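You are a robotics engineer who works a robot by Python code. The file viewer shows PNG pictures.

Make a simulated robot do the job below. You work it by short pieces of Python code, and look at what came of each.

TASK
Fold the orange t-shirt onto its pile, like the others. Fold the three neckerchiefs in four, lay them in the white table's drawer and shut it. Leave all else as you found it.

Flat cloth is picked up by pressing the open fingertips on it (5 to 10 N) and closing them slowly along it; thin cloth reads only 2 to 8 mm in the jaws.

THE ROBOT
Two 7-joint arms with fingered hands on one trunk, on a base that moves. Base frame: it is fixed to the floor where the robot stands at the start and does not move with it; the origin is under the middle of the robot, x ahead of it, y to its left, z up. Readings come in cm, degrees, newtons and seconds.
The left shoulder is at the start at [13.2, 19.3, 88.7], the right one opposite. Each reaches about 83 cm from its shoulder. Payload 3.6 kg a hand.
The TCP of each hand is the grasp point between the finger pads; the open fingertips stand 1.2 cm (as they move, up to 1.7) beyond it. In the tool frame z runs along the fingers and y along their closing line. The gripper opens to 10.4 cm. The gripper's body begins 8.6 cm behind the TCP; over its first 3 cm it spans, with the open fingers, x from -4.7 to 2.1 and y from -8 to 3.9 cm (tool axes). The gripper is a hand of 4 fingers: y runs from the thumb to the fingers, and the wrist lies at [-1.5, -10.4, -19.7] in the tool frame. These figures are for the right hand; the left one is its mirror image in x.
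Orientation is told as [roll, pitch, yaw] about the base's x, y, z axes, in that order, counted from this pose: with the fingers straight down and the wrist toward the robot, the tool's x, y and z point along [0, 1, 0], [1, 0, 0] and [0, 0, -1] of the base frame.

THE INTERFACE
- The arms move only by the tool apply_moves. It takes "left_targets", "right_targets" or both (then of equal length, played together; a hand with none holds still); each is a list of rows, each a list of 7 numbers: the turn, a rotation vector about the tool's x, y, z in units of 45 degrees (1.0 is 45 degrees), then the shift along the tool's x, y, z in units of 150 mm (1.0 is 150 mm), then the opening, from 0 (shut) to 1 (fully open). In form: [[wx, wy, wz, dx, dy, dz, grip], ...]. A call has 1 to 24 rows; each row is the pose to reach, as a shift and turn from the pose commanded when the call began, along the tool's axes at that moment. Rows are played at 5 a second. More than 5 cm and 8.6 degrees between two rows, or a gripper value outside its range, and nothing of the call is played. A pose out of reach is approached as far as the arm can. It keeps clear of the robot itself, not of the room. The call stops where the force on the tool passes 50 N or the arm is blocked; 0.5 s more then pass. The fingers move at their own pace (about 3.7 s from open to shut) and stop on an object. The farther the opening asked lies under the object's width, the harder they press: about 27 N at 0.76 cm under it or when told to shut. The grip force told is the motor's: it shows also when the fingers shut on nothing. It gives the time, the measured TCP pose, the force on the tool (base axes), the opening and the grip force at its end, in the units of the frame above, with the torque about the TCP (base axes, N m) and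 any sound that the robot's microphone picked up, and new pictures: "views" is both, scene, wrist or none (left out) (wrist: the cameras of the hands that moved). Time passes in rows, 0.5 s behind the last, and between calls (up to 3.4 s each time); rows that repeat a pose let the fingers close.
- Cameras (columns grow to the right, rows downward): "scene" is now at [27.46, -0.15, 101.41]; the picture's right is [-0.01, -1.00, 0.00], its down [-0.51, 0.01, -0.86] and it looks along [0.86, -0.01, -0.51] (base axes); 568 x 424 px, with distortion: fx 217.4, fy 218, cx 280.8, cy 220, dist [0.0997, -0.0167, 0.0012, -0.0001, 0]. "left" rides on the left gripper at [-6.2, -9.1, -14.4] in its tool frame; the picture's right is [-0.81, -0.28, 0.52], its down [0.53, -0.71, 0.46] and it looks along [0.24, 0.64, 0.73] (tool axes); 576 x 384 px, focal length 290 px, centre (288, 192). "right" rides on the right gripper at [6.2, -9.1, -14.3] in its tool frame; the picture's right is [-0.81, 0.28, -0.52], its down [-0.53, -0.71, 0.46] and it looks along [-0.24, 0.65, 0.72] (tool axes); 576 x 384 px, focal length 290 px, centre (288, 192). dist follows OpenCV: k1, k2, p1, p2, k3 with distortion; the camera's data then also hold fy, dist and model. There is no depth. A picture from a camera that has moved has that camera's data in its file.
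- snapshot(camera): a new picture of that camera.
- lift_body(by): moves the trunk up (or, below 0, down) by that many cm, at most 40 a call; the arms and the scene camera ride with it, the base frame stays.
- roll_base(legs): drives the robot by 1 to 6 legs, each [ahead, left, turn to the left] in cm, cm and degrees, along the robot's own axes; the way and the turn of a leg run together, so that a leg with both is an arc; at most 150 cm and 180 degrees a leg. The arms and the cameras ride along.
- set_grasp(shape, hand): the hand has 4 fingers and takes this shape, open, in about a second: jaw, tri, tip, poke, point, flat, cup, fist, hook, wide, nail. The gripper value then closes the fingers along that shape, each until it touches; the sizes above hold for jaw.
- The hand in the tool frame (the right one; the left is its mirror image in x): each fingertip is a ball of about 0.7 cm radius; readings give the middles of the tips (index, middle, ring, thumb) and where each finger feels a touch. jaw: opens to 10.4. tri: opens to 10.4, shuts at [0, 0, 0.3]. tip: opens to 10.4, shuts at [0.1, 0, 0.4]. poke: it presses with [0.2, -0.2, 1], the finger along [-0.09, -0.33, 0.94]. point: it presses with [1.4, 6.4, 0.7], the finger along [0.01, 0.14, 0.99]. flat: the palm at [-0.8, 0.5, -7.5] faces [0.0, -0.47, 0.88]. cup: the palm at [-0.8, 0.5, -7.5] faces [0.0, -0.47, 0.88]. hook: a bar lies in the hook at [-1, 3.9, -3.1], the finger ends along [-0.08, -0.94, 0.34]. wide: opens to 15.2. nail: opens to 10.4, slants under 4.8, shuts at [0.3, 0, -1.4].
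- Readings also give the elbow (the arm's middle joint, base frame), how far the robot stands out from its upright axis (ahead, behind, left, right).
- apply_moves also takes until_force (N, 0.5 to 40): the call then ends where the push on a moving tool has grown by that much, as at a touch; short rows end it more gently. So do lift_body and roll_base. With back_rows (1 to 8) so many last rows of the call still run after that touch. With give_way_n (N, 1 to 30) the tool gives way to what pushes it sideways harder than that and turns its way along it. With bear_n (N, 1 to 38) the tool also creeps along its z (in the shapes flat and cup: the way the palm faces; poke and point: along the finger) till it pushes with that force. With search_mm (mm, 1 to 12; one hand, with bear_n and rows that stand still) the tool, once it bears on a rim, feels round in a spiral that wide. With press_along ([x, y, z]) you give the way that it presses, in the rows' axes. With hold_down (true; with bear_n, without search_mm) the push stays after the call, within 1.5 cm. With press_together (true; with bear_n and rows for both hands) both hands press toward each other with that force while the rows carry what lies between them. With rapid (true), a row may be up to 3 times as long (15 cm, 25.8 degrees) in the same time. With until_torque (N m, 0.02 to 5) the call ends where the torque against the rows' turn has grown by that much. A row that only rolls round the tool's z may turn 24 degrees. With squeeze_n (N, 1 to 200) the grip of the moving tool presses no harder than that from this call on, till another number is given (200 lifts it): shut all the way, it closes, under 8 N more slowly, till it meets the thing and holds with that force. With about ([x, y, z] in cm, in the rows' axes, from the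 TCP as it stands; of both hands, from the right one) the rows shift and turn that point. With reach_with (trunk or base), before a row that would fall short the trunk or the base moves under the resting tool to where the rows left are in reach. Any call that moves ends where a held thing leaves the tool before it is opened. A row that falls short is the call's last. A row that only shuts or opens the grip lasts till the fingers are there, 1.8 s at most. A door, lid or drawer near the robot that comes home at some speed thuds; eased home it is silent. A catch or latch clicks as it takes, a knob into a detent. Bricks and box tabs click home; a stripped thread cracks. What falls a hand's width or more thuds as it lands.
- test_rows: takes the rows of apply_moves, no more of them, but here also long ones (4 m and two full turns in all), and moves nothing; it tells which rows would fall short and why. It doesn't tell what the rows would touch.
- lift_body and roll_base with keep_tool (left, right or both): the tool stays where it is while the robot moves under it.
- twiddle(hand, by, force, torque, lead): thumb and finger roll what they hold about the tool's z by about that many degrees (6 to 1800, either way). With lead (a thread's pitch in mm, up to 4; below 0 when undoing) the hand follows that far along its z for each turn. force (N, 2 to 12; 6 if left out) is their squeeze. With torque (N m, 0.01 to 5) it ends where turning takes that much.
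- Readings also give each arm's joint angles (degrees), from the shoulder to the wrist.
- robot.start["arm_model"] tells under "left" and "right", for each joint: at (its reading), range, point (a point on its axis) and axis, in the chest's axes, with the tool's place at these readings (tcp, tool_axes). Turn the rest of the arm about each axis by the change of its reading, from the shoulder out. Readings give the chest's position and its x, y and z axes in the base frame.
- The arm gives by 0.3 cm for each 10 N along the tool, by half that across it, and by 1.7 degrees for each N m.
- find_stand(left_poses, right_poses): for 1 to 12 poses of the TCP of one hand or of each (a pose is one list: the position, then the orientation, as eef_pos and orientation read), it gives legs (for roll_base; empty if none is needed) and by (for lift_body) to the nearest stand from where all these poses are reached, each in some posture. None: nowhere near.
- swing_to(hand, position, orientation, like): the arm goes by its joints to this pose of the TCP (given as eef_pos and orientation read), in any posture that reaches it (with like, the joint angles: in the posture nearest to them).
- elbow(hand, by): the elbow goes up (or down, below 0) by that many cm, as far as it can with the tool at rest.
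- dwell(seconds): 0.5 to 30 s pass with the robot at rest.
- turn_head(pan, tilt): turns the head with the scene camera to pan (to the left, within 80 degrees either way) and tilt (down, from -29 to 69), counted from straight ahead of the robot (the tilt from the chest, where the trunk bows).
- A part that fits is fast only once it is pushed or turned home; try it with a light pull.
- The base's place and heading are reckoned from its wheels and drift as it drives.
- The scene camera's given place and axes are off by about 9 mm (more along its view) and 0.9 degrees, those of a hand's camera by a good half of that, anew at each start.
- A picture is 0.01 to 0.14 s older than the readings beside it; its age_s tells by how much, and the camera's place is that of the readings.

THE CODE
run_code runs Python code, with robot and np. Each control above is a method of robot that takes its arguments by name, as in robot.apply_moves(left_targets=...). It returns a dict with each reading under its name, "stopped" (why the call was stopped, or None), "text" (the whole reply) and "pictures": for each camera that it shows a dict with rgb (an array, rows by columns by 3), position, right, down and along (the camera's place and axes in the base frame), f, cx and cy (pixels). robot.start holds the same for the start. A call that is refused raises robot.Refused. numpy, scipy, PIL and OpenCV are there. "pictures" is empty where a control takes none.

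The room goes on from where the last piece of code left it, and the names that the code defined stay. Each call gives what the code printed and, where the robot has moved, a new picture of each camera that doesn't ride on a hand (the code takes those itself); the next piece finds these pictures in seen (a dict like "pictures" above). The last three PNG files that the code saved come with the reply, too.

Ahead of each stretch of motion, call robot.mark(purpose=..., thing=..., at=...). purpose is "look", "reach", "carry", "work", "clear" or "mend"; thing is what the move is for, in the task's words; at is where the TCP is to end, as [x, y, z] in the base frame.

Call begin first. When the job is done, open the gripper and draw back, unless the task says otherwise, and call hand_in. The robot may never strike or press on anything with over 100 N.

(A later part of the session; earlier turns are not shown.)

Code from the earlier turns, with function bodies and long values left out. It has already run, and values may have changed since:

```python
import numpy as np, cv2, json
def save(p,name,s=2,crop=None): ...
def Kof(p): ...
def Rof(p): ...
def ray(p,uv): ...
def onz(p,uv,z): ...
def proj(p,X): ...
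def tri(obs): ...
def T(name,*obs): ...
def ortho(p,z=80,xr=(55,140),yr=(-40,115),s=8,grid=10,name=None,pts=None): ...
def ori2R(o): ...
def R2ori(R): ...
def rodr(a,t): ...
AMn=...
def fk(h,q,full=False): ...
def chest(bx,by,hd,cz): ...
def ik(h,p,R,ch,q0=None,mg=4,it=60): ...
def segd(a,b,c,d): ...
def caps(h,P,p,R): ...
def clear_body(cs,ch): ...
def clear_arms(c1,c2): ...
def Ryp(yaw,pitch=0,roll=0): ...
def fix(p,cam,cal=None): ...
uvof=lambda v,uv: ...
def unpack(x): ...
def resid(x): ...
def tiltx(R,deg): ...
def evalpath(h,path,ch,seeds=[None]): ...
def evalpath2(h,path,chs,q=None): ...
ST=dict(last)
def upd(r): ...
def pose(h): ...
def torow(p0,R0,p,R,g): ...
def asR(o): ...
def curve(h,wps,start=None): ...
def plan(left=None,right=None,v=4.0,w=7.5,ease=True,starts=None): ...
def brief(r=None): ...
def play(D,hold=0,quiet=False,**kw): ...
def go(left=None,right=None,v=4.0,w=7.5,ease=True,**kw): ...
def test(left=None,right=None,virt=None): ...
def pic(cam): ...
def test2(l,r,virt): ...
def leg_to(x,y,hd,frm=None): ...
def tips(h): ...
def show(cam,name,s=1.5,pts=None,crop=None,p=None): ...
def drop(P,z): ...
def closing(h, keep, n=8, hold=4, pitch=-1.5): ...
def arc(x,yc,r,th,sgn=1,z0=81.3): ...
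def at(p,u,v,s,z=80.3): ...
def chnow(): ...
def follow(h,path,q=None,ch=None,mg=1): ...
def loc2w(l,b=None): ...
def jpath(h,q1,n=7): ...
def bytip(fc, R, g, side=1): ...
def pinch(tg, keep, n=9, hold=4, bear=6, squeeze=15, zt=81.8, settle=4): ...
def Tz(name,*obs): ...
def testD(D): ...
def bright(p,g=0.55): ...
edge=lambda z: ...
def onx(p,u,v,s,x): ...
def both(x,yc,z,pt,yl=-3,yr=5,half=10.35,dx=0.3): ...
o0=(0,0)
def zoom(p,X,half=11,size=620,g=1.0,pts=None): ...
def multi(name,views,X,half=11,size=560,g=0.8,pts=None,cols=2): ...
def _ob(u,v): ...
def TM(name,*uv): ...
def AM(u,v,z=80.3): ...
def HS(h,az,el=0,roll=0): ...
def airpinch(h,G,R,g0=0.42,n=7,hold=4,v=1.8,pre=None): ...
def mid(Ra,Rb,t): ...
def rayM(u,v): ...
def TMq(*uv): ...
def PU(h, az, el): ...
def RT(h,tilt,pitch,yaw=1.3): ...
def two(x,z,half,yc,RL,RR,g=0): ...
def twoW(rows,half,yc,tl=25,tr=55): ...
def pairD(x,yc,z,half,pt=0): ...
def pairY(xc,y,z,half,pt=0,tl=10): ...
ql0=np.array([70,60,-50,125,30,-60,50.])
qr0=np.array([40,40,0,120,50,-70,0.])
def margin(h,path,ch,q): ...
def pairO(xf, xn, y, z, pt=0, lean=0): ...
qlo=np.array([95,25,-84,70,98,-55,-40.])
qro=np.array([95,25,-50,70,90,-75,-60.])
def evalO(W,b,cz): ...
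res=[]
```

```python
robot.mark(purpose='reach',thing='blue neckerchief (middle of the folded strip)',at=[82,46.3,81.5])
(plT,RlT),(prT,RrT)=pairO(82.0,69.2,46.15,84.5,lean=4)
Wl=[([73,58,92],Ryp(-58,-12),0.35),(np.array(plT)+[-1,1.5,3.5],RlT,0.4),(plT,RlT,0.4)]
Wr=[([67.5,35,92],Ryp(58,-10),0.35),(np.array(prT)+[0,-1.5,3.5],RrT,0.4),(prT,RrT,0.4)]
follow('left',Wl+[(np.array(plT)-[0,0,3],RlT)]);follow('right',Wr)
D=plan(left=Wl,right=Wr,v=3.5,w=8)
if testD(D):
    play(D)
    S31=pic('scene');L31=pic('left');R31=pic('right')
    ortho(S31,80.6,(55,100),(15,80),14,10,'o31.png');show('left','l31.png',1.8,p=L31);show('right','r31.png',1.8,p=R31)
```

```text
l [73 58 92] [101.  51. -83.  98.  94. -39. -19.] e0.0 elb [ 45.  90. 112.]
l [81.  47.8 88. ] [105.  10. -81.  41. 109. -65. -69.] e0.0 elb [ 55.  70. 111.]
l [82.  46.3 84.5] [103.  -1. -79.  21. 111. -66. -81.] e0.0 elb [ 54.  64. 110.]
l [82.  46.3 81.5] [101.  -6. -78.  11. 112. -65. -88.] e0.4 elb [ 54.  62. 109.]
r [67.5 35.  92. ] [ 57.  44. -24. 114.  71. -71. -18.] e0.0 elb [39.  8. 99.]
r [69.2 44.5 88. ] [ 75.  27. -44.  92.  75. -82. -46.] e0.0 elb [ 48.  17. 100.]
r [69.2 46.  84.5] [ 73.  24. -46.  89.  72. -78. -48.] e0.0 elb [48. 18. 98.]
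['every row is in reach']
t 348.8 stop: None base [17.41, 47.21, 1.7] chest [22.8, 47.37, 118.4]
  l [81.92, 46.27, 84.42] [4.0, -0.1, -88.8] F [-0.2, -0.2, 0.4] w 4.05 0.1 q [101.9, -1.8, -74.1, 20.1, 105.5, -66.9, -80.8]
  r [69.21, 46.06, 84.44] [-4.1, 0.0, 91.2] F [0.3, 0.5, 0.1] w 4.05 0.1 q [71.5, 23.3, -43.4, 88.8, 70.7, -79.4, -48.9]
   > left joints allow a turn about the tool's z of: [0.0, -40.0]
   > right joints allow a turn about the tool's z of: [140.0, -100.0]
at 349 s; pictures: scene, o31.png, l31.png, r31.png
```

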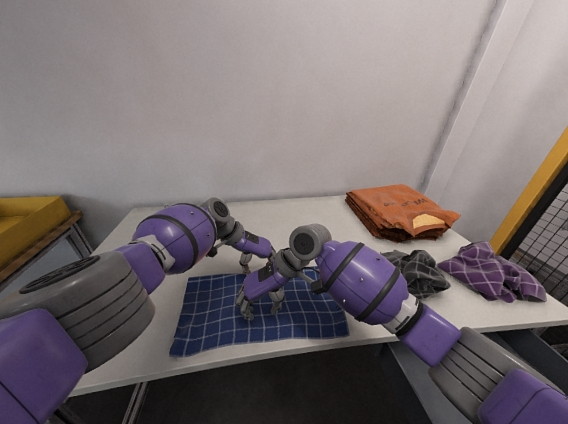

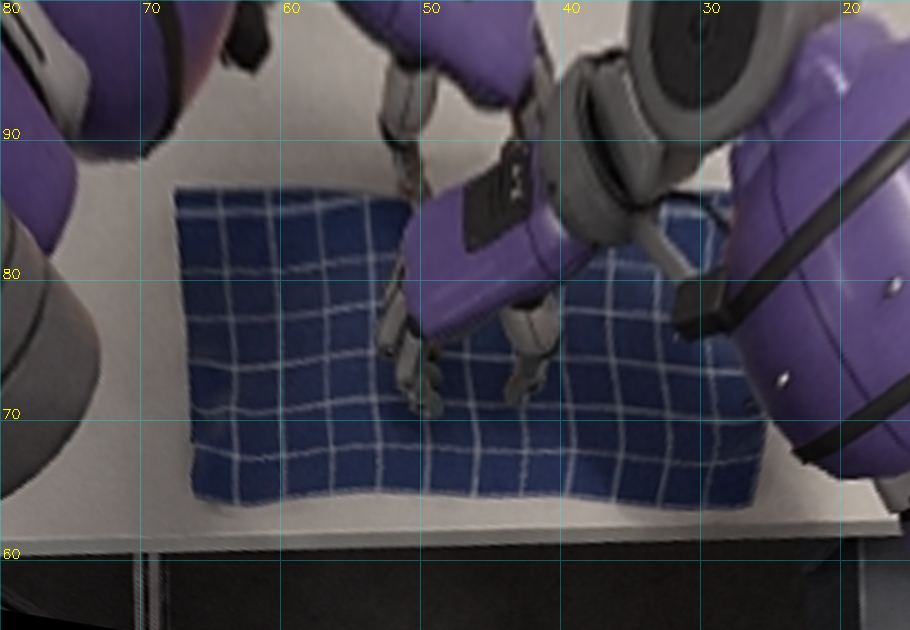

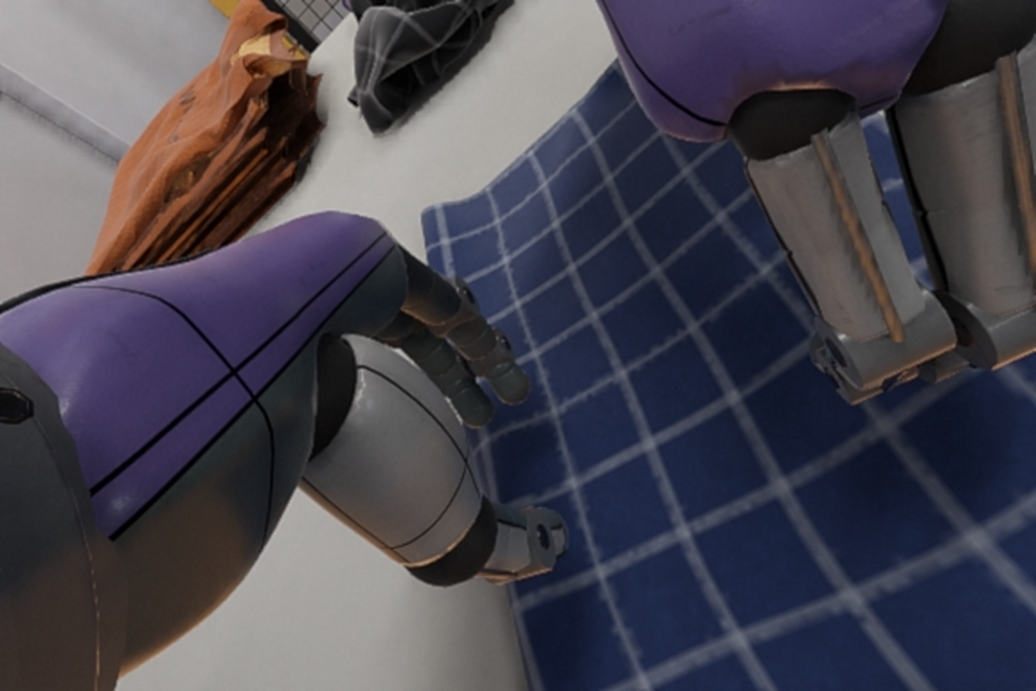

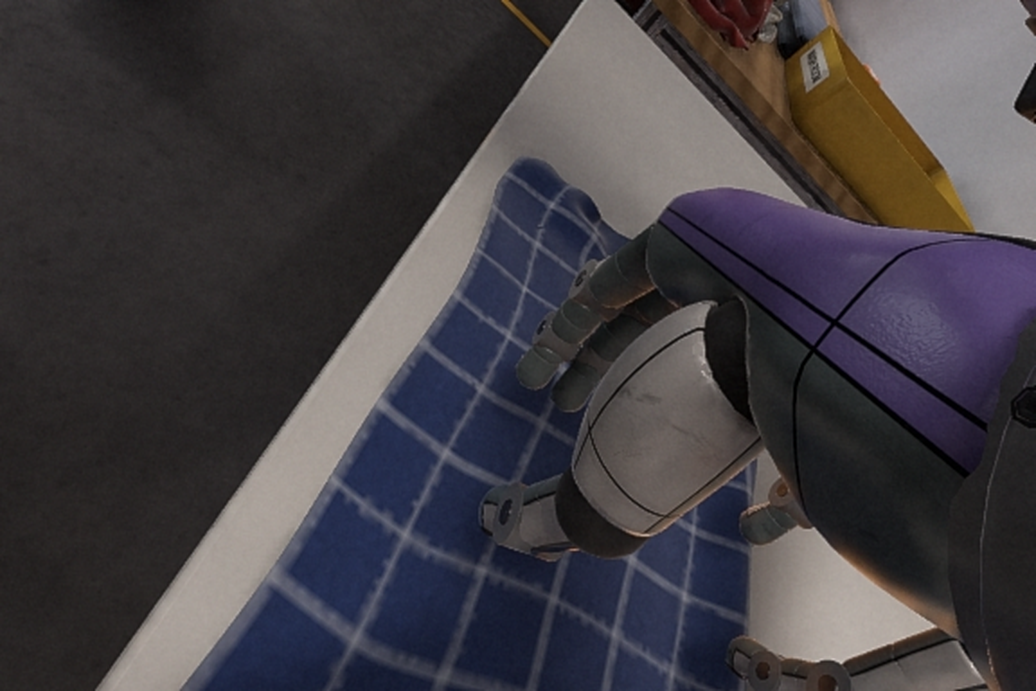

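```python
RlT=pairO(82,69,46.15,84,lean=7)[0][1]
r=pinch({'left':([81.9,46.3,82.1],RlT,0.4),'right':([68.9,46.0,82.1],RrT,0.4)},{'left':0,'right':0},n=9,hold=4,bear=6,settle=4)
L32=pic('left');R32=pic('right');show('left','l32.png',1.8,p=L32);show('right','r32.png',1.8,p=R32)
```

```text
left touch z [82.01, 46.26, 81.31] [-0.4, 0.0, 2.4] [0.02, 0.02, -0.02]
right touch z [68.95, 46.0, 81.34] [0.1, 0.1, 3.7] [0.06, 0.0, 0.0]
t 355.9 stop: None base [17.41, 47.21, 1.7] chest [22.74, 47.36, 118.4]
  l [82.05, 46.2, 81.23] [7.1, -0.7, -88.4] F [0.9, -1.1, 6.8] w 0.55 14.8 q [98.0, -0.6, -73.1, 22.4, 103.8, -61.4, -83.1]
  r [68.93, 46.05, 81.26] [-4.1, 0.0, 91.5] F [0.8, 1.3, 5.8] w 0.99 14.7 q [68.9, 22.8, -44.3, 86.3, 69.6, -76.3, -52.2]
   > left_mean force: [-0.47, -0.59, 5.94]
   > right_mean force: [0.56, 0.89, 6.16]
   > left joints allow a turn about the tool's z of: [0.0, -30.0]
   > right joints allow a turn about the tool's z of: [140.0, -90.0]
left [[-0.57, 0.79, 0.36], [1.09, 0.68, 0.2], [2.8, 0.59, 0.03], [0.03, 0.1, -0.08]]
right [[0.61, 1.06, 0.29], [-1.01, 0.94, 0.19], [-2.7, 0.89, 0.09], [-0.02, -0.32, 0.0]]
at 356 s; pictures: scene, l32.png, r32.png
```

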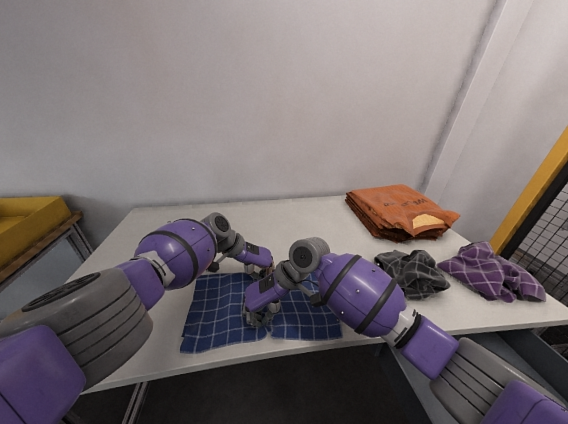

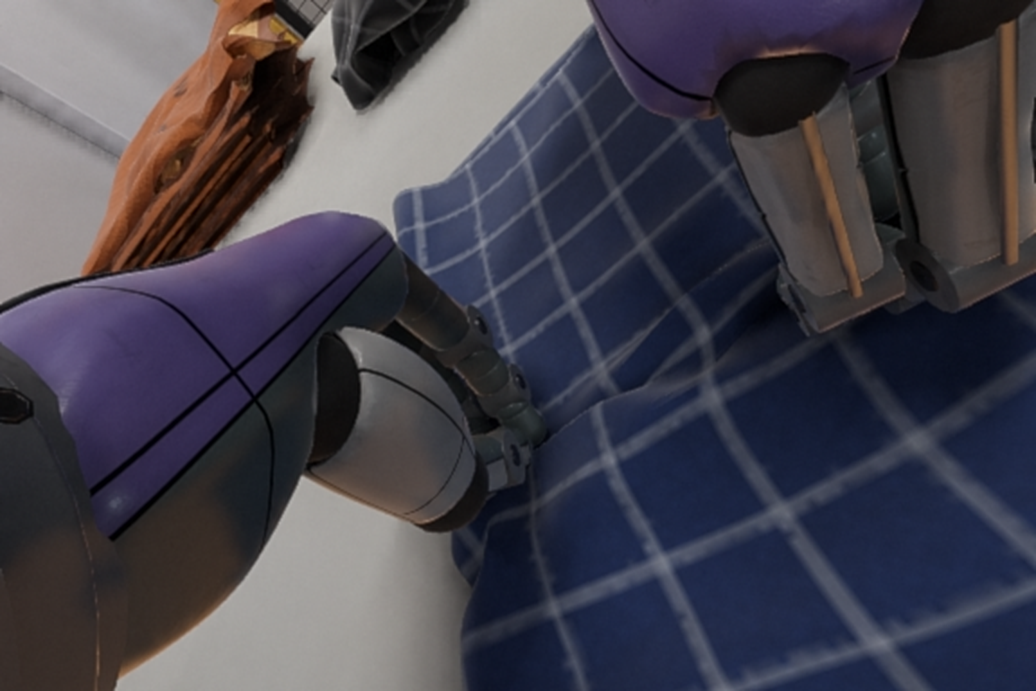

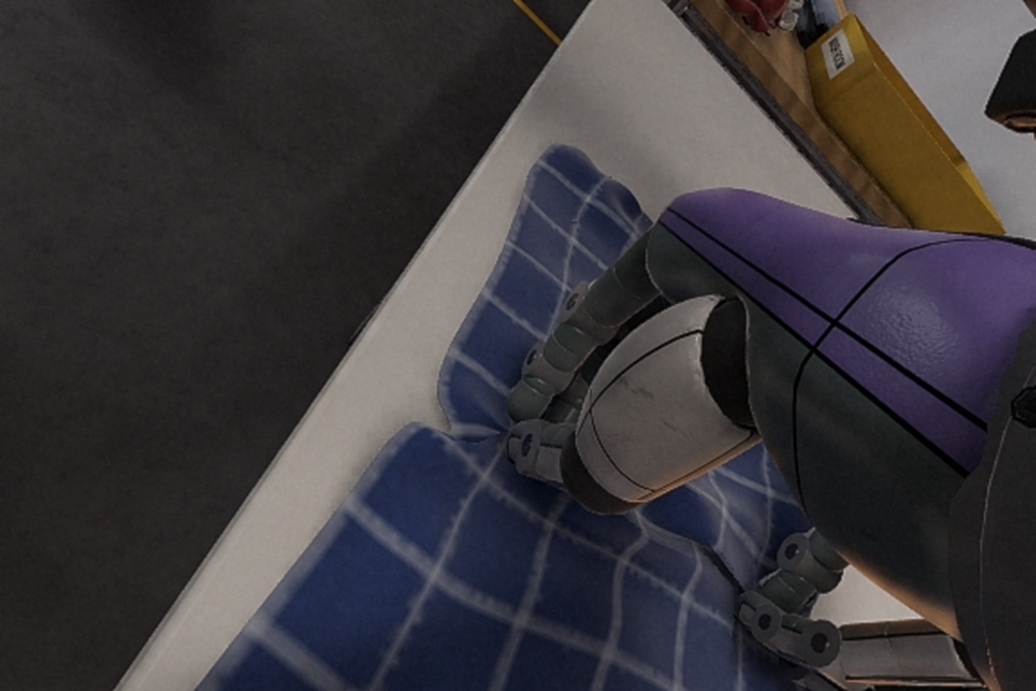

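```python
robot.mark(purpose='work',thing='blue neckerchief (second fold)',at=[82,46.3,104])
pl,Rl=pose('left');pr,Rr=pose('right')
r=go([(pl+[0,0,7],Rl,0)],[(pr+[0,0,7],Rr,0)],v=1.8)
L32=pic('left');R32=pic('right');show('left','l32.png',1.8,p=L32);show('right','r32.png',1.8,p=R32);show('scene','s32.png',4,crop=(140,200,400,380))
```

```text
!! ended early; err 2.911254025329989
t 356.9 stop: stopped in row 4 (left hand): the held thing left the tool; the commanded pose is now the measured one base [17.41, 47.21, 1.7] chest [22.8, 47.37, 118.4]
  l [82.08, 46.28, 85.32] [7.0, -0.4, -88.3] F [0.0, -0.3, 0.3] w 0.0 8.3 q [100.4, 5.0, -73.5, 35.1, 101.1, -62.9, -73.3]
  r [68.98, 45.99, 85.4] [-4.1, 0.3, 91.4] F [0.3, 0.5, -0.3] w 0.64 14.7 q [72.0, 23.5, -43.1, 90.2, 70.9, -80.7, -47.7]
   > left joints allow a turn about the tool's z of: [0.0, -70.0]
   > right joints allow a turn about the tool's z of: [140.0, -90.0]
   > stopped in row 4 (left hand): the held thing left the tool; the commanded pose is now the measured one
at 357 s; pictures: scene, l32.png, r32.png, s32.png
```

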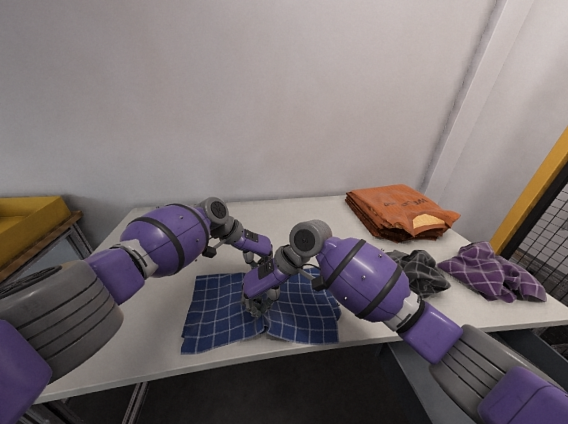

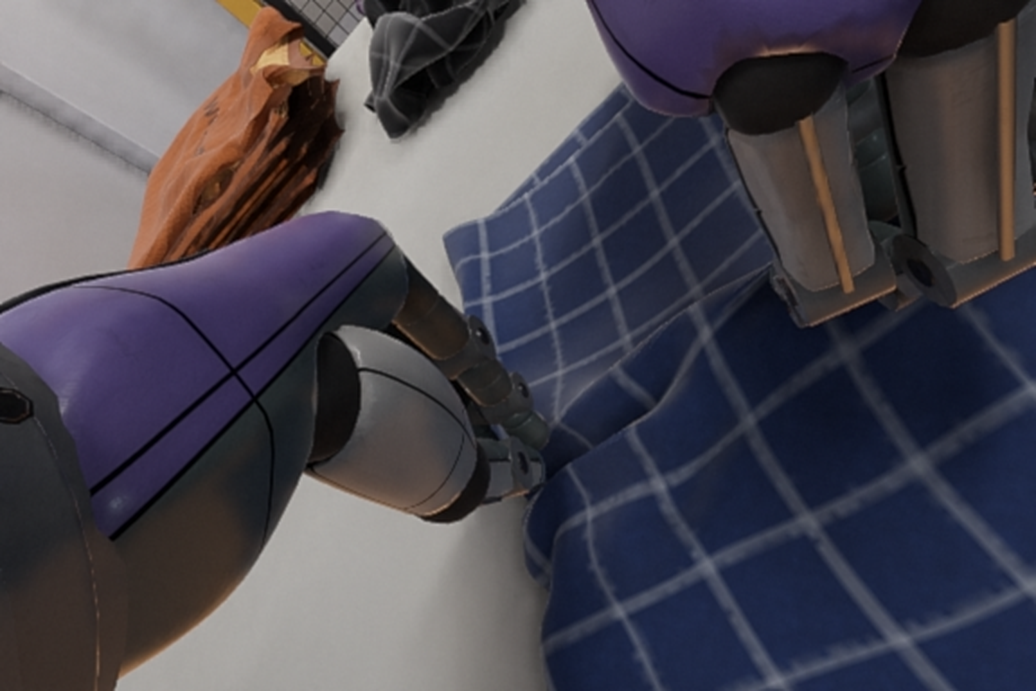

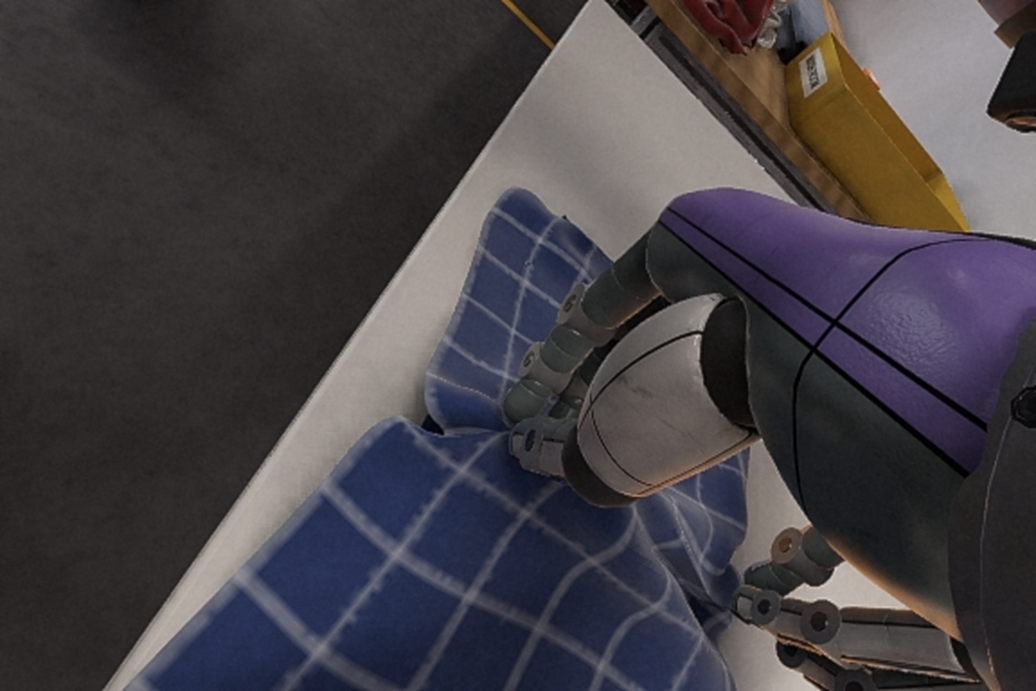

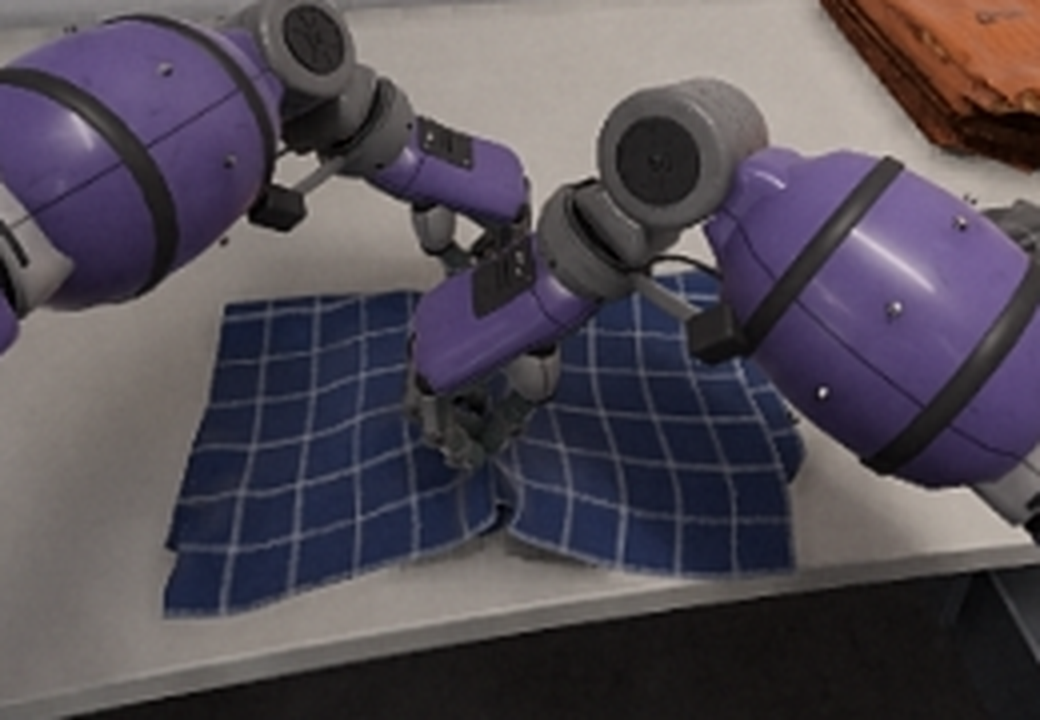

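```python
L32=pic('left');R32=pic('right');S32=pic('scene')
multi('m.png',[L32,R32],[80,46.3,82],half=8,size=750,cols=2,g=0.5,pts=[[80,46.3,80.5],[84,46.3,80.5],[76,46.3,80.5]])
multi('m2.png',[S32,R32],[66,46,83],half=8,size=750,cols=2,g=0.5)
print(ST['left_fingertips'],ST['right_fingertips'],ST['left_width'],ST['right_width'])
```

```text
[[-0.72, 0.64, 0.4], [1.09, 0.52, 0.42], [2.84, 0.09, 0.05], [-0.06, -0.55, 0.29]] [[0.61, 1.06, 0.29], [-1.0, 0.93, 0.28], [-2.7, 0.61, -0.05], [-0.1, -0.15, 0.0]] 0.0 0.64
at 357 s; pictures: m.png, m2.png
```

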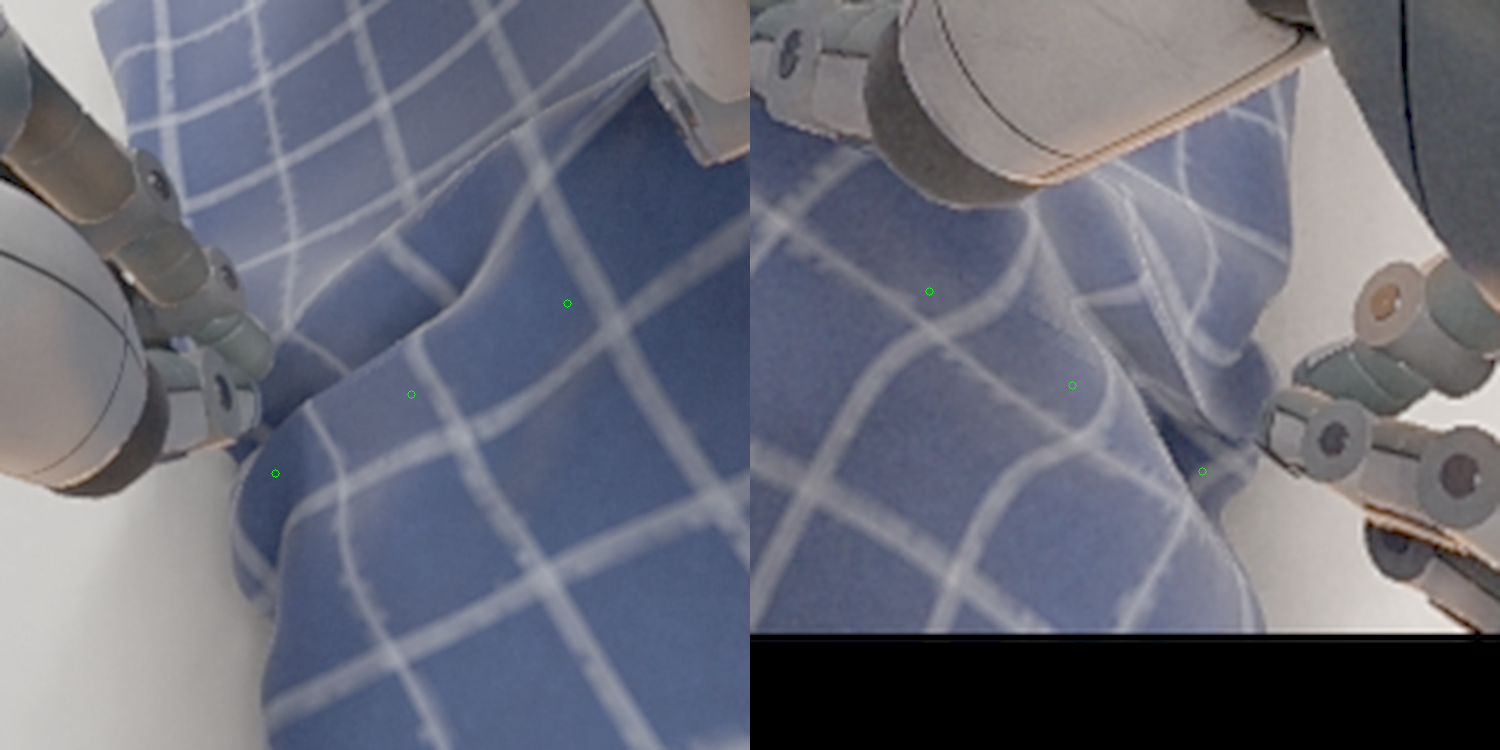

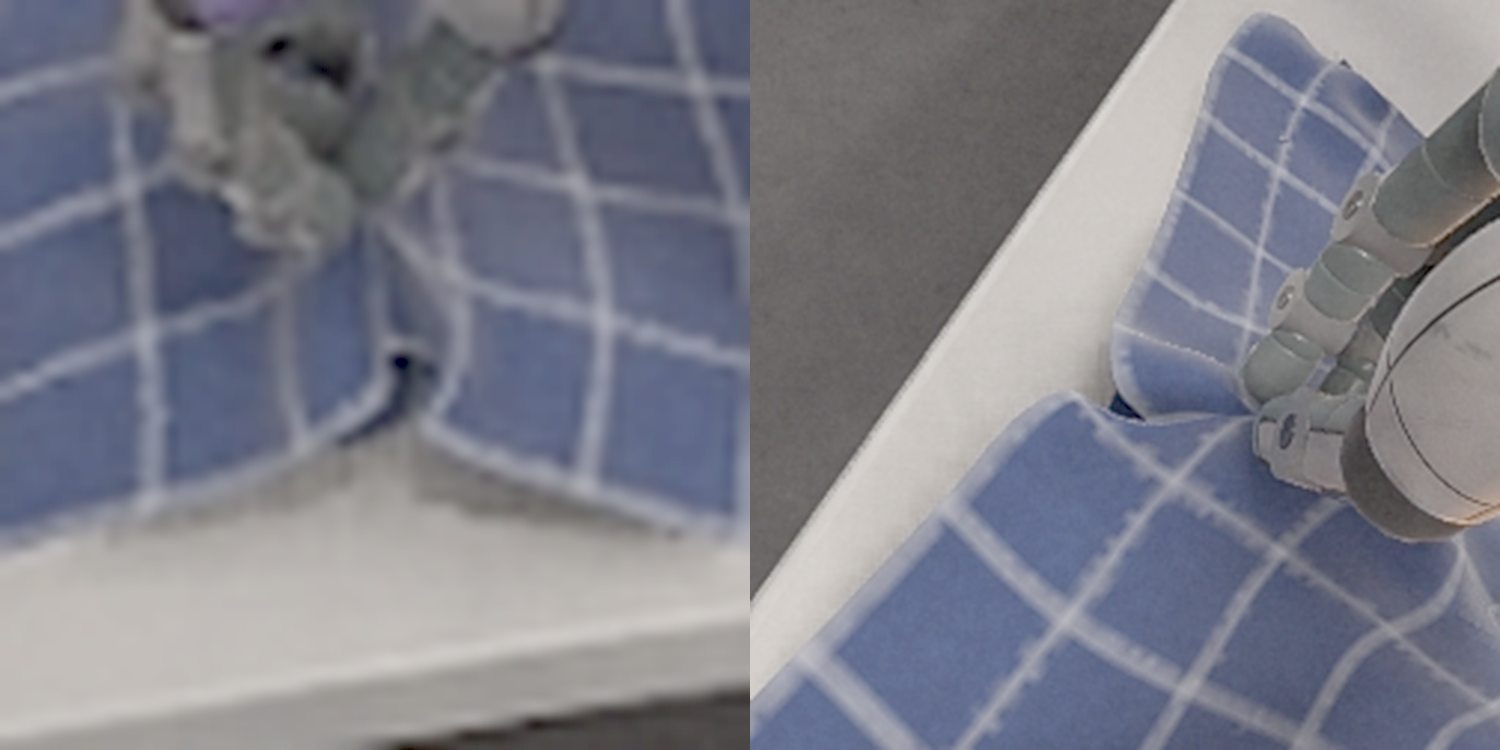

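```python
robot.mark(purpose='mend',thing='blue neckerchief (far end of the middle line slipped)',at=[81,46.3,83])
pl,Rl=pose('left');pr,Rr=pose('right')
r=go([(pl+[0,0,3],Rl,0.45)],[(pr+[0,0,6],Rr,0)],v=1.6,hold=2)
L33=pic('left');R33=pic('right');S33=pic('scene');show('left','l32.png',1.8,p=L33);show('right','r32.png',1.8,p=R33);show('scene','s32.png',4,crop=(140,200,400,380),p=S33)
```

```text
t 359.1 stop: None base [17.41, 47.21, 1.7] chest [22.81, 47.36, 118.4]
  l [82.1, 46.25, 88.32] [7.0, -0.5, -88.4] F [-0.2, -0.4, 0.2] w 4.49 0.0 q [102.5, 7.0, -72.9, 39.6, 100.4, -64.8, -69.3]
  r [68.97, 45.96, 91.41] [-4.0, 0.3, 91.5] F [0.4, 0.9, -0.3] w 0.48 15.0 q [77.3, 23.6, -41.1, 93.8, 73.8, -86.7, -42.1]
   > left_mean force: [-0.2, -0.48, 0.36]
   > right_mean force: [0.28, 0.65, -0.07]
   > left joints allow a turn about the tool's z of: [10.0, -70.0]
   > right joints allow a turn about the tool's z of: [110.0, -110.0]
at 359 s; pictures: scene, l32.png, r32.png, s32.png
```

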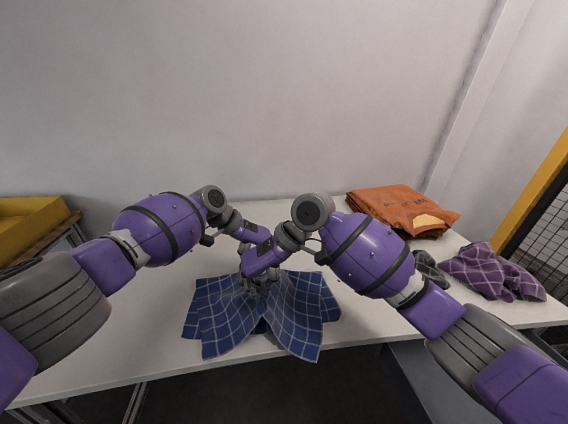

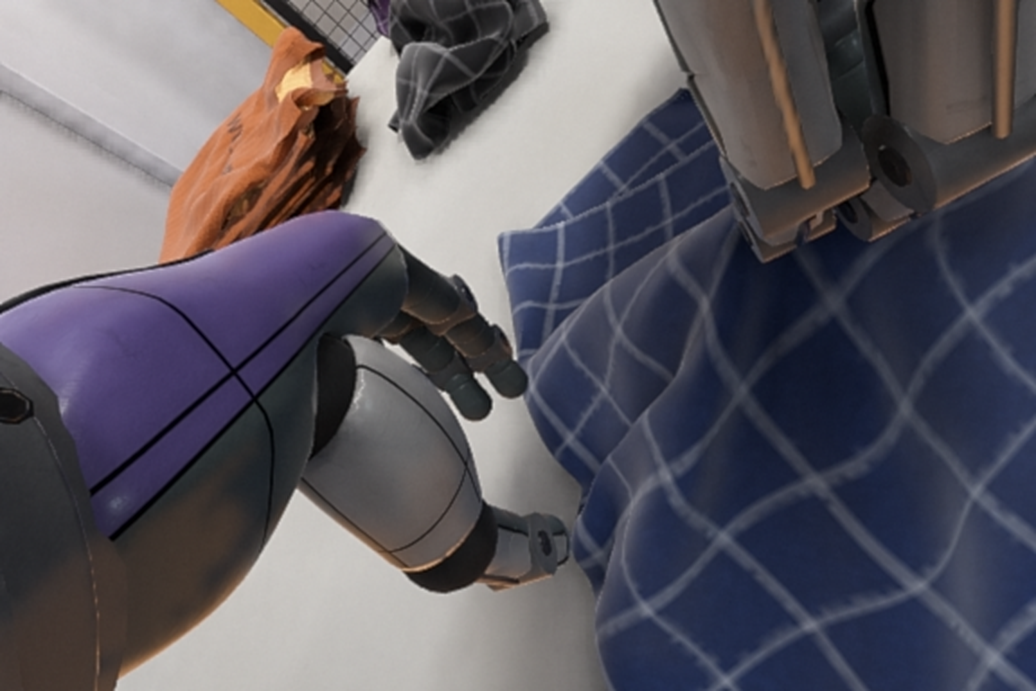

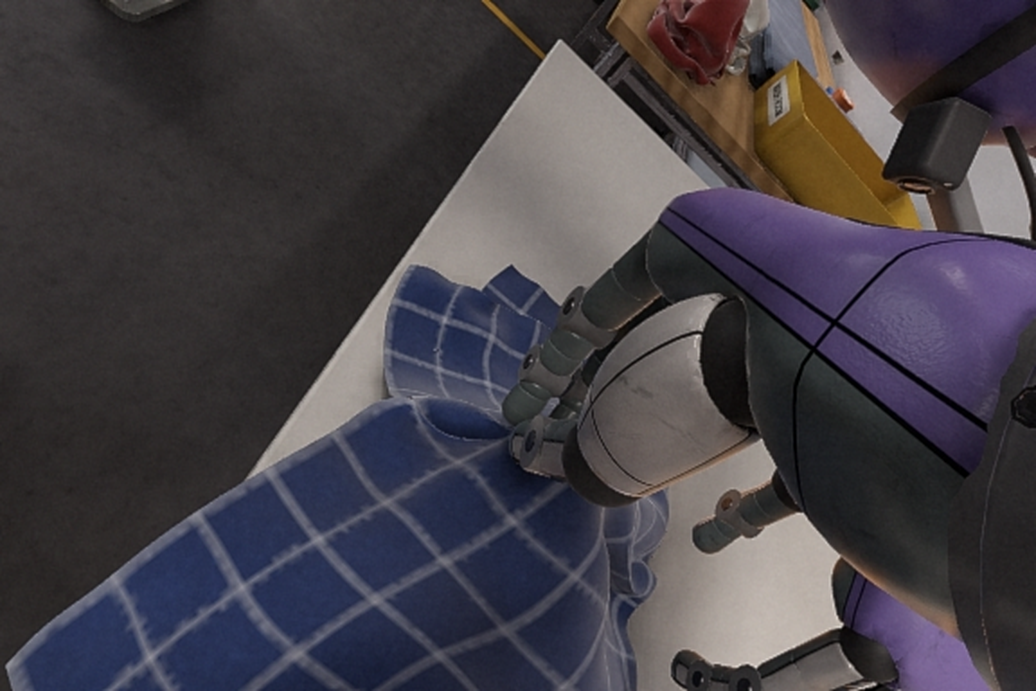

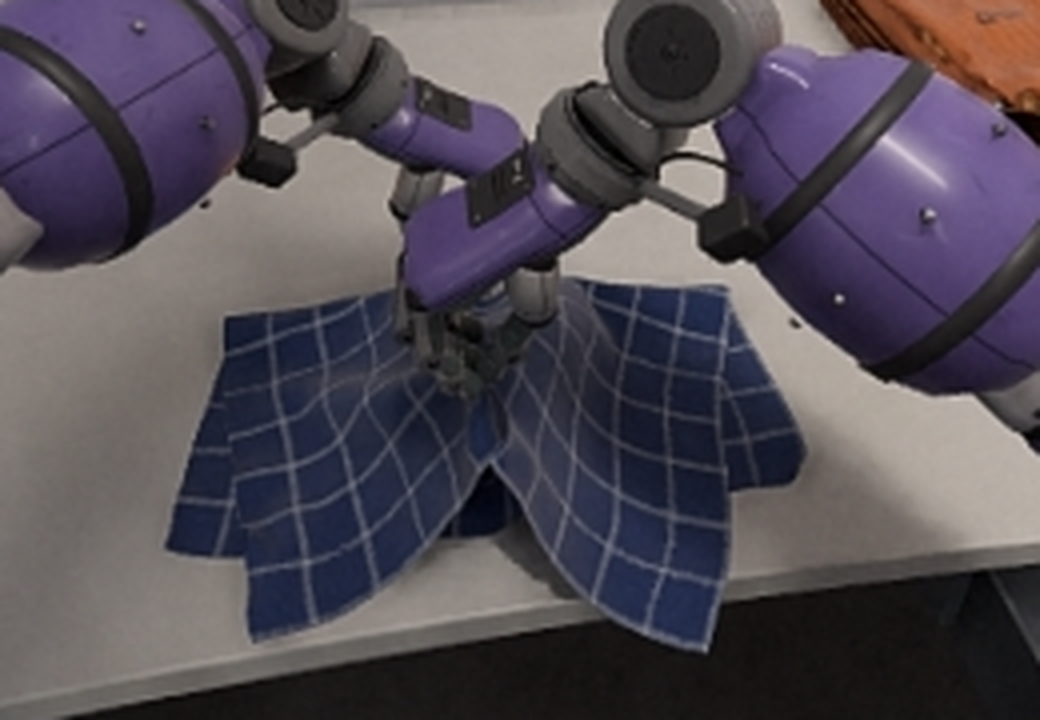

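```python
o=(140,200)
cR=Tz('top right',(S33,707,650,4,o),(R33,8,665,1.8,o0))
cL=Tz('top left',(S33,252,640,4,o),(R33,412,267,1.8,o0))
Tz('bot left',(S33,167,547,4,o),(R33,512,266,1.8,o0))
Tz('L1',(S33,313,625,4,o),(R33,392,308,1.8,o0));Tz('L2',(S33,378,585,4,o),(R33,386,350,1.8,o0))
Tz('R1',(S33,650,622,4,o),(R33,113,580,1.8,o0));Tz('R2',(S33,597,598,4,o),(R33,197,513,1.8,o0))
Tz('side L1',(S33,247,588,4,o),(R33,458,287,1.8,o0))
print([at(S33,u+560,v+800,4,80).round(1) for u,v in[(100,685),(500,603),(900,558)]])
```

```text
top right [59.87 34.98 79.09] [0.06 0.06]
top left [62.87 59.   80.04] [0.11 0.11]
bot left [68.48 64.73 80.3 ] [0.05 0.05]
L1 [63.4  56.   79.42] [0.19 0.19]
L2 [64.35 52.52 80.58] [0.17 0.17]
R1 [60.79 38.03 80.63] [0. 0.]
R2 [61.64 40.82 81.89] [0.02 0.02]
side L1 [65.85 59.96 79.94] [0.1 0.1]
[array([62.1, 66.2, 80. ]), array([63., 46., 80.]), array([63. , 22.9, 80. ])]
at 359 s; pictures: none, as the robot has not moved
```

```python
for pt in (-60,-75,-90):
    print(pt)
    for h,y,q0 in(('left',58,np.array([36,53,-55,112,-70,-43,124.])),('left',58,np.array([20,20,0,100,0,30,0.])),('right',34,np.array([20,20,10,100,0,30,0.]))):
        q,e,P=ik(h,np.array([61.5,y,80.3]),Ryp(1.3,pt),chnow(),q0);print(h,q.round(),round(e,1),P[3].round(),P[5].round())
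print('palm up')
for el in (-20,0):
    for h,y,q0 in(('left',58,np.array([40,20,0,100,-90,-30,90.])),('right',34,np.array([40,20,0,100,90,-30,90.])),('left',58,np.array([40,20,0,100,90,-30,90.]))):
        q,e,P=ik(h,np.array([61.5,y,80.3]),PU(h,1.3,el),chnow(),q0);print(h,el,q.round(),round(e,1),P[3].round(),P[5].round())
```

```text
-60
left [ 28.  35. -62. 108. -88. -65. 108.] 0.0 [25. 83. 91.] [39. 59. 81.]
left [ -2. -10.  -7. 108.  -1.  18. -11.] 0.0 [11. 61. 89.] [39. 59. 81.]
right [ -3.  -4.  -3. 110.  -1.  18.  -5.] 0.0 [12. 30. 89.] [39. 32. 81.]
-75
left [  28.   30.  -62.   93. -108.  -73.  124.] 0.0 [25. 80. 89.] [40. 59. 75.]
left [  3.  -7.  -7.  93.  -0.  43. -10.] 0.0 [14. 62. 88.] [40. 59. 75.]
right [ 2. -3. -3. 95. -0. 43. -4.] 0.0 [14. 30. 88.] [40. 32. 75.]
-90
left [  32.   23.  -62.   75. -123.  -86.  137.] 0.0 [27. 77. 88.] [42. 59. 70.]
left [12. -6. -8. 74. -0. 68. -9.] 0.0 [19. 63. 87.] [42. 59. 70.]
right [10. -3. -3. 77. -0. 67. -4.] 0.0 [18. 30. 87.] [42. 32. 70.]
palm up
left -20 [ 11. -19.  -8. 128. -14. -79. 168.] 2.3 [19. 56. 89.] [46. 59. 97.]
right -20 [ 11. -19.  -2. 131. -13. -80. 168.] 0.6 [19. 38. 88.] [46. 34. 97.]
left -20 [ 11. -19.  -8. 128. -14. -79. 168.] 2.3 [19. 56. 89.] [46. 59. 97.]
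left 0 [  -3.  -19.    1.  121. -160.   35.  -36.] 4.8 [12. 56. 91.] [40. 61. 87.]
right 0 [ -2. -19.  -2. 127.  -7. -44. 167.] 0.0 [13. 38. 90.] [42. 35. 91.]
left 0 [ -1. -19.  -8. 124. -10. -43. 168.] 1.3 [13. 56. 90.] [42. 58. 90.]
at 359 s; pictures: none, as the robot has not moved
```

```python
robot.mark(purpose='mend',thing='blue neckerchief (take its top corners again)',at=[61,59,80.5])
pl,Rl=pose('left');pr,Rr=pose('right')
Wl=[([77,58,95],Ryp(-65,-15),0.45),([63,64,93],Ryp(-25,-42),0.45),([56,62,85],Ryp(0,-65),0.45)]
Wr=[(pr+[-1.2,0.2,-1],Rr,0),(pr+[-2.0,0.4,-4.5],Rr,0),(pr+[-2.0,0.4,-8],Rr,0)]
follow('left',Wl)
D=plan(left=Wl,right=Wr,v=3.5,w=8)
if testD(D):
    play(D,hold=1)
    L34=pic('left');R34=pic('right');S34=pic('scene');show('left','l32.png',1.8,p=L34);show('right','r32.png',1.8,p=R34);show('scene','s32.png',4,crop=(140,220,400,424),p=S34)
```

```text
l [77 58 95] [ 95.  43. -66.  84. 103. -52. -39.] e0.0 elb [ 47.  87. 109.]
l [63 64 93] [ 14.  55. -13. 137.   4. -25.  44.] e0.0 elb [22. 92. 99.]
l [56 62 85] [-13. -16.   4. 120. -38.  27.  28.] e0.0 elb [ 7. 58. 93.]
['every row is in reach']
t 363.6 stop: None base [17.41, 47.21, 1.7] chest [22.81, 47.37, 118.43]
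  l [55.91, 61.98, 85.01] [0.3, -65.1, -0.3] F [-1.4, -1.1, 1.8] w 4.54 0.0 q [-11.3, 10.1, -13.6, 120.0, 34.3, 26.9, -35.6]
  r [67.01, 46.4, 83.37] [-4.0, 0.3, 91.5] F [0.3, 0.1, 0.1] w 0.48 15.6 q [68.2, 24.4, -43.9, 93.6, 69.0, -78.7, -46.6]
   > left joints allow a turn about the tool's z of: [130.0, -10.0]
   > right joints allow a turn about the tool's z of: [160.0, -140.0]
at 364 s; pictures: scene, l32.png, r32.png, s32.png
```

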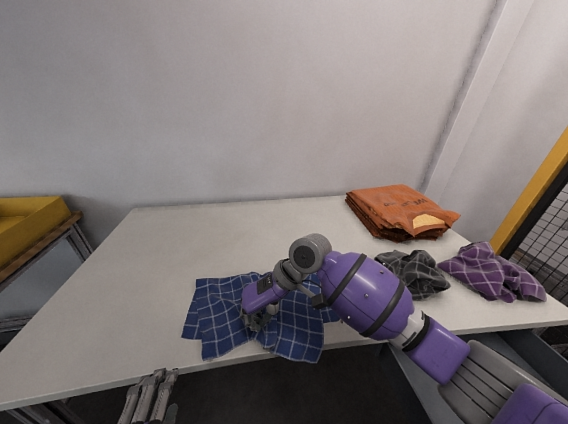

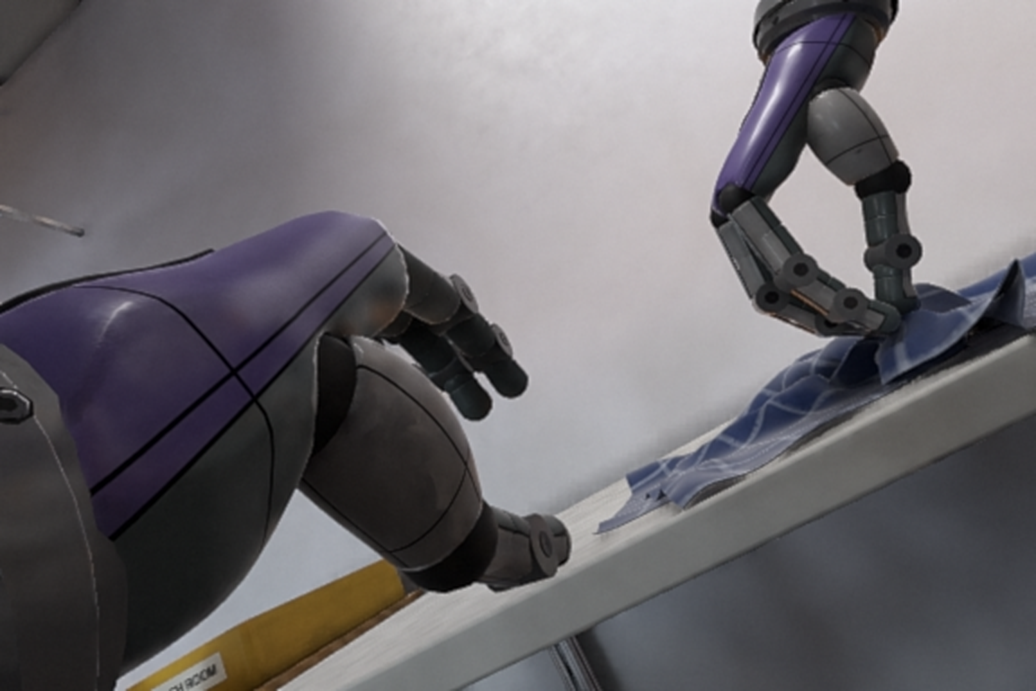

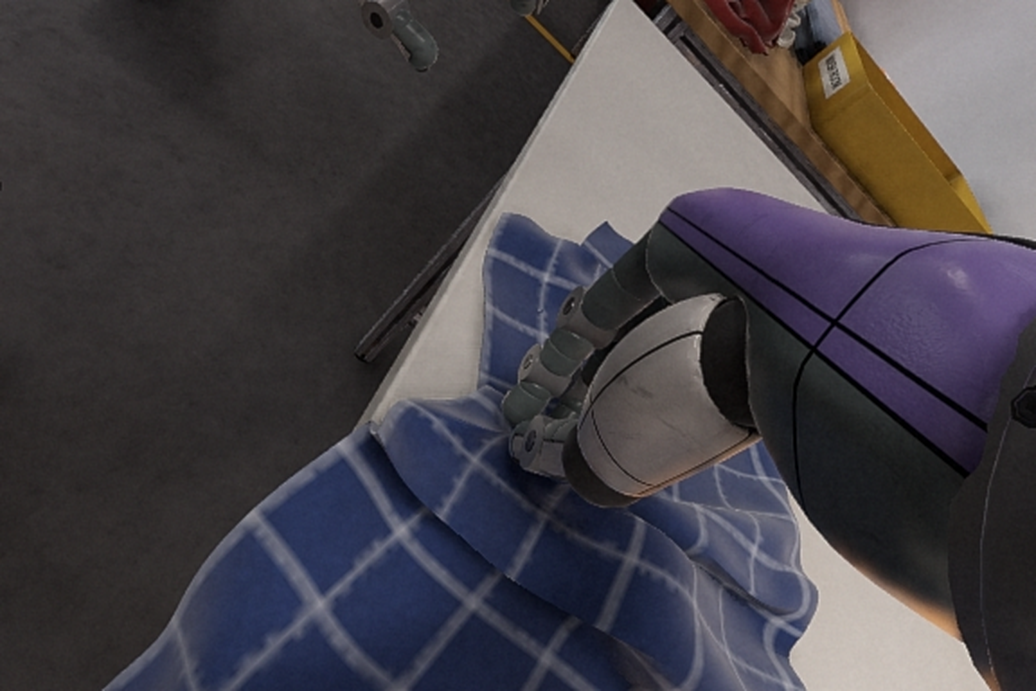

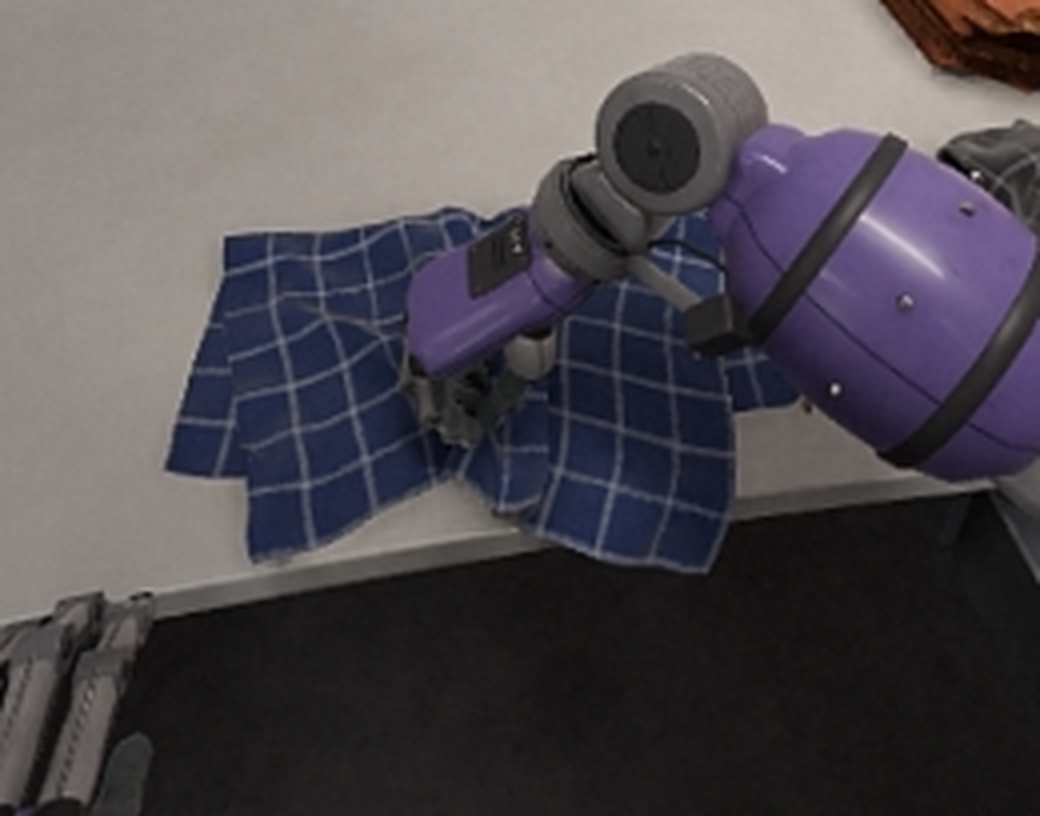

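```python
pl,Rl=pose('left');pr,Rr=pose('right')
Rc=Ryp(1.3,-62)
fL=np.array([65.7,57.4,81.0]);fR=np.array([63.2,37.3,81.0])
preL=bytip(fL+[-3.5,0,3.0],Rc,0.62);preR=bytip(fR+[-3.5,0,3.5],Rc,0.62);print(preL,preR)
Wr=[(pr+[0,0,0.6],Rr,0.25),(pr+[-0.5,-1,5],Rr,0.35),([62,38,91],Ryp(45,-28),0.5),([58.5,37,86],Ryp(10,-56),0.6),(preR,Rc,0.62)]
follow('right',Wr)
D=plan(right=Wr,v=3,w=8);n=len(D['right'])
D['right']=[(pr,Rr,0.2)]*2+[(a,b,max(g,0.25)) for a,b,g in D['right']];n+=2
Dl=plan(left=[(preL,Rc,0.62)],v=1.5)['left'];D['left']=[(pl,Rl,0.45)]*(n-len(Dl))+Dl
if testD(D):
    play(D)
    L35=pic('left');R35=pic('right');S35=pic('scene');show('left','l32.png',1.8,p=L35);show('right','r32.png',1.8,p=R35);ortho(S35,80.4,(52,95),(20,75),16,5,'o35.png')
```

```text
[60.   57.35 80.71] [57.5  37.25 81.21]
r [67.01 46.4  83.97] [ 69.  25. -44.  94.  69. -79. -46.] e0.0 elb [46. 18. 97.]
r [66.51 45.4  88.37] [ 71.  26. -42.  99.  72. -84. -42.] e0.0 elb [47. 17. 98.]
r [62 38 91] [ 26.  43. -12. 134.  51. -48.  -5.] e0.0 elb [28.  8. 94.]
r [58.5 37.  86. ] [-10.   3.  -9. 128.   6.   2.  -9.] e0.0 elb [ 9. 26. 91.]
r [57.5  37.25 81.21] [-10.  -6.  -8. 112.   3.  24. -13.] e0.0 elb [ 8. 32. 91.]
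['every row is in reach']
t 369.5 stop: None base [17.41, 47.21, 1.7] chest [22.8, 47.35, 118.4]
  l [60.07, 57.34, 80.66] [-0.5, -61.7, 1.6] F [-1.2, -1.2, 1.8] w 6.31 0.1 q [-2.2, 0.8, -16.7, 108.1, 32.4, 25.2, -39.6]
  r [57.42, 37.28, 81.17] [0.3, -62.2, 1.3] F [1.1, -0.6, -0.7] w 6.3 0.1 q [-5.2, 12.0, -22.6, 112.2, 48.4, 33.7, -50.3]
   > left joints allow a turn about the tool's z of: [270.0, 0.0]
   > right joints allow a turn about the tool's z of: [10.0, -210.0]
at 369 s; pictures: scene, l32.png, r32.png, o35.png
```

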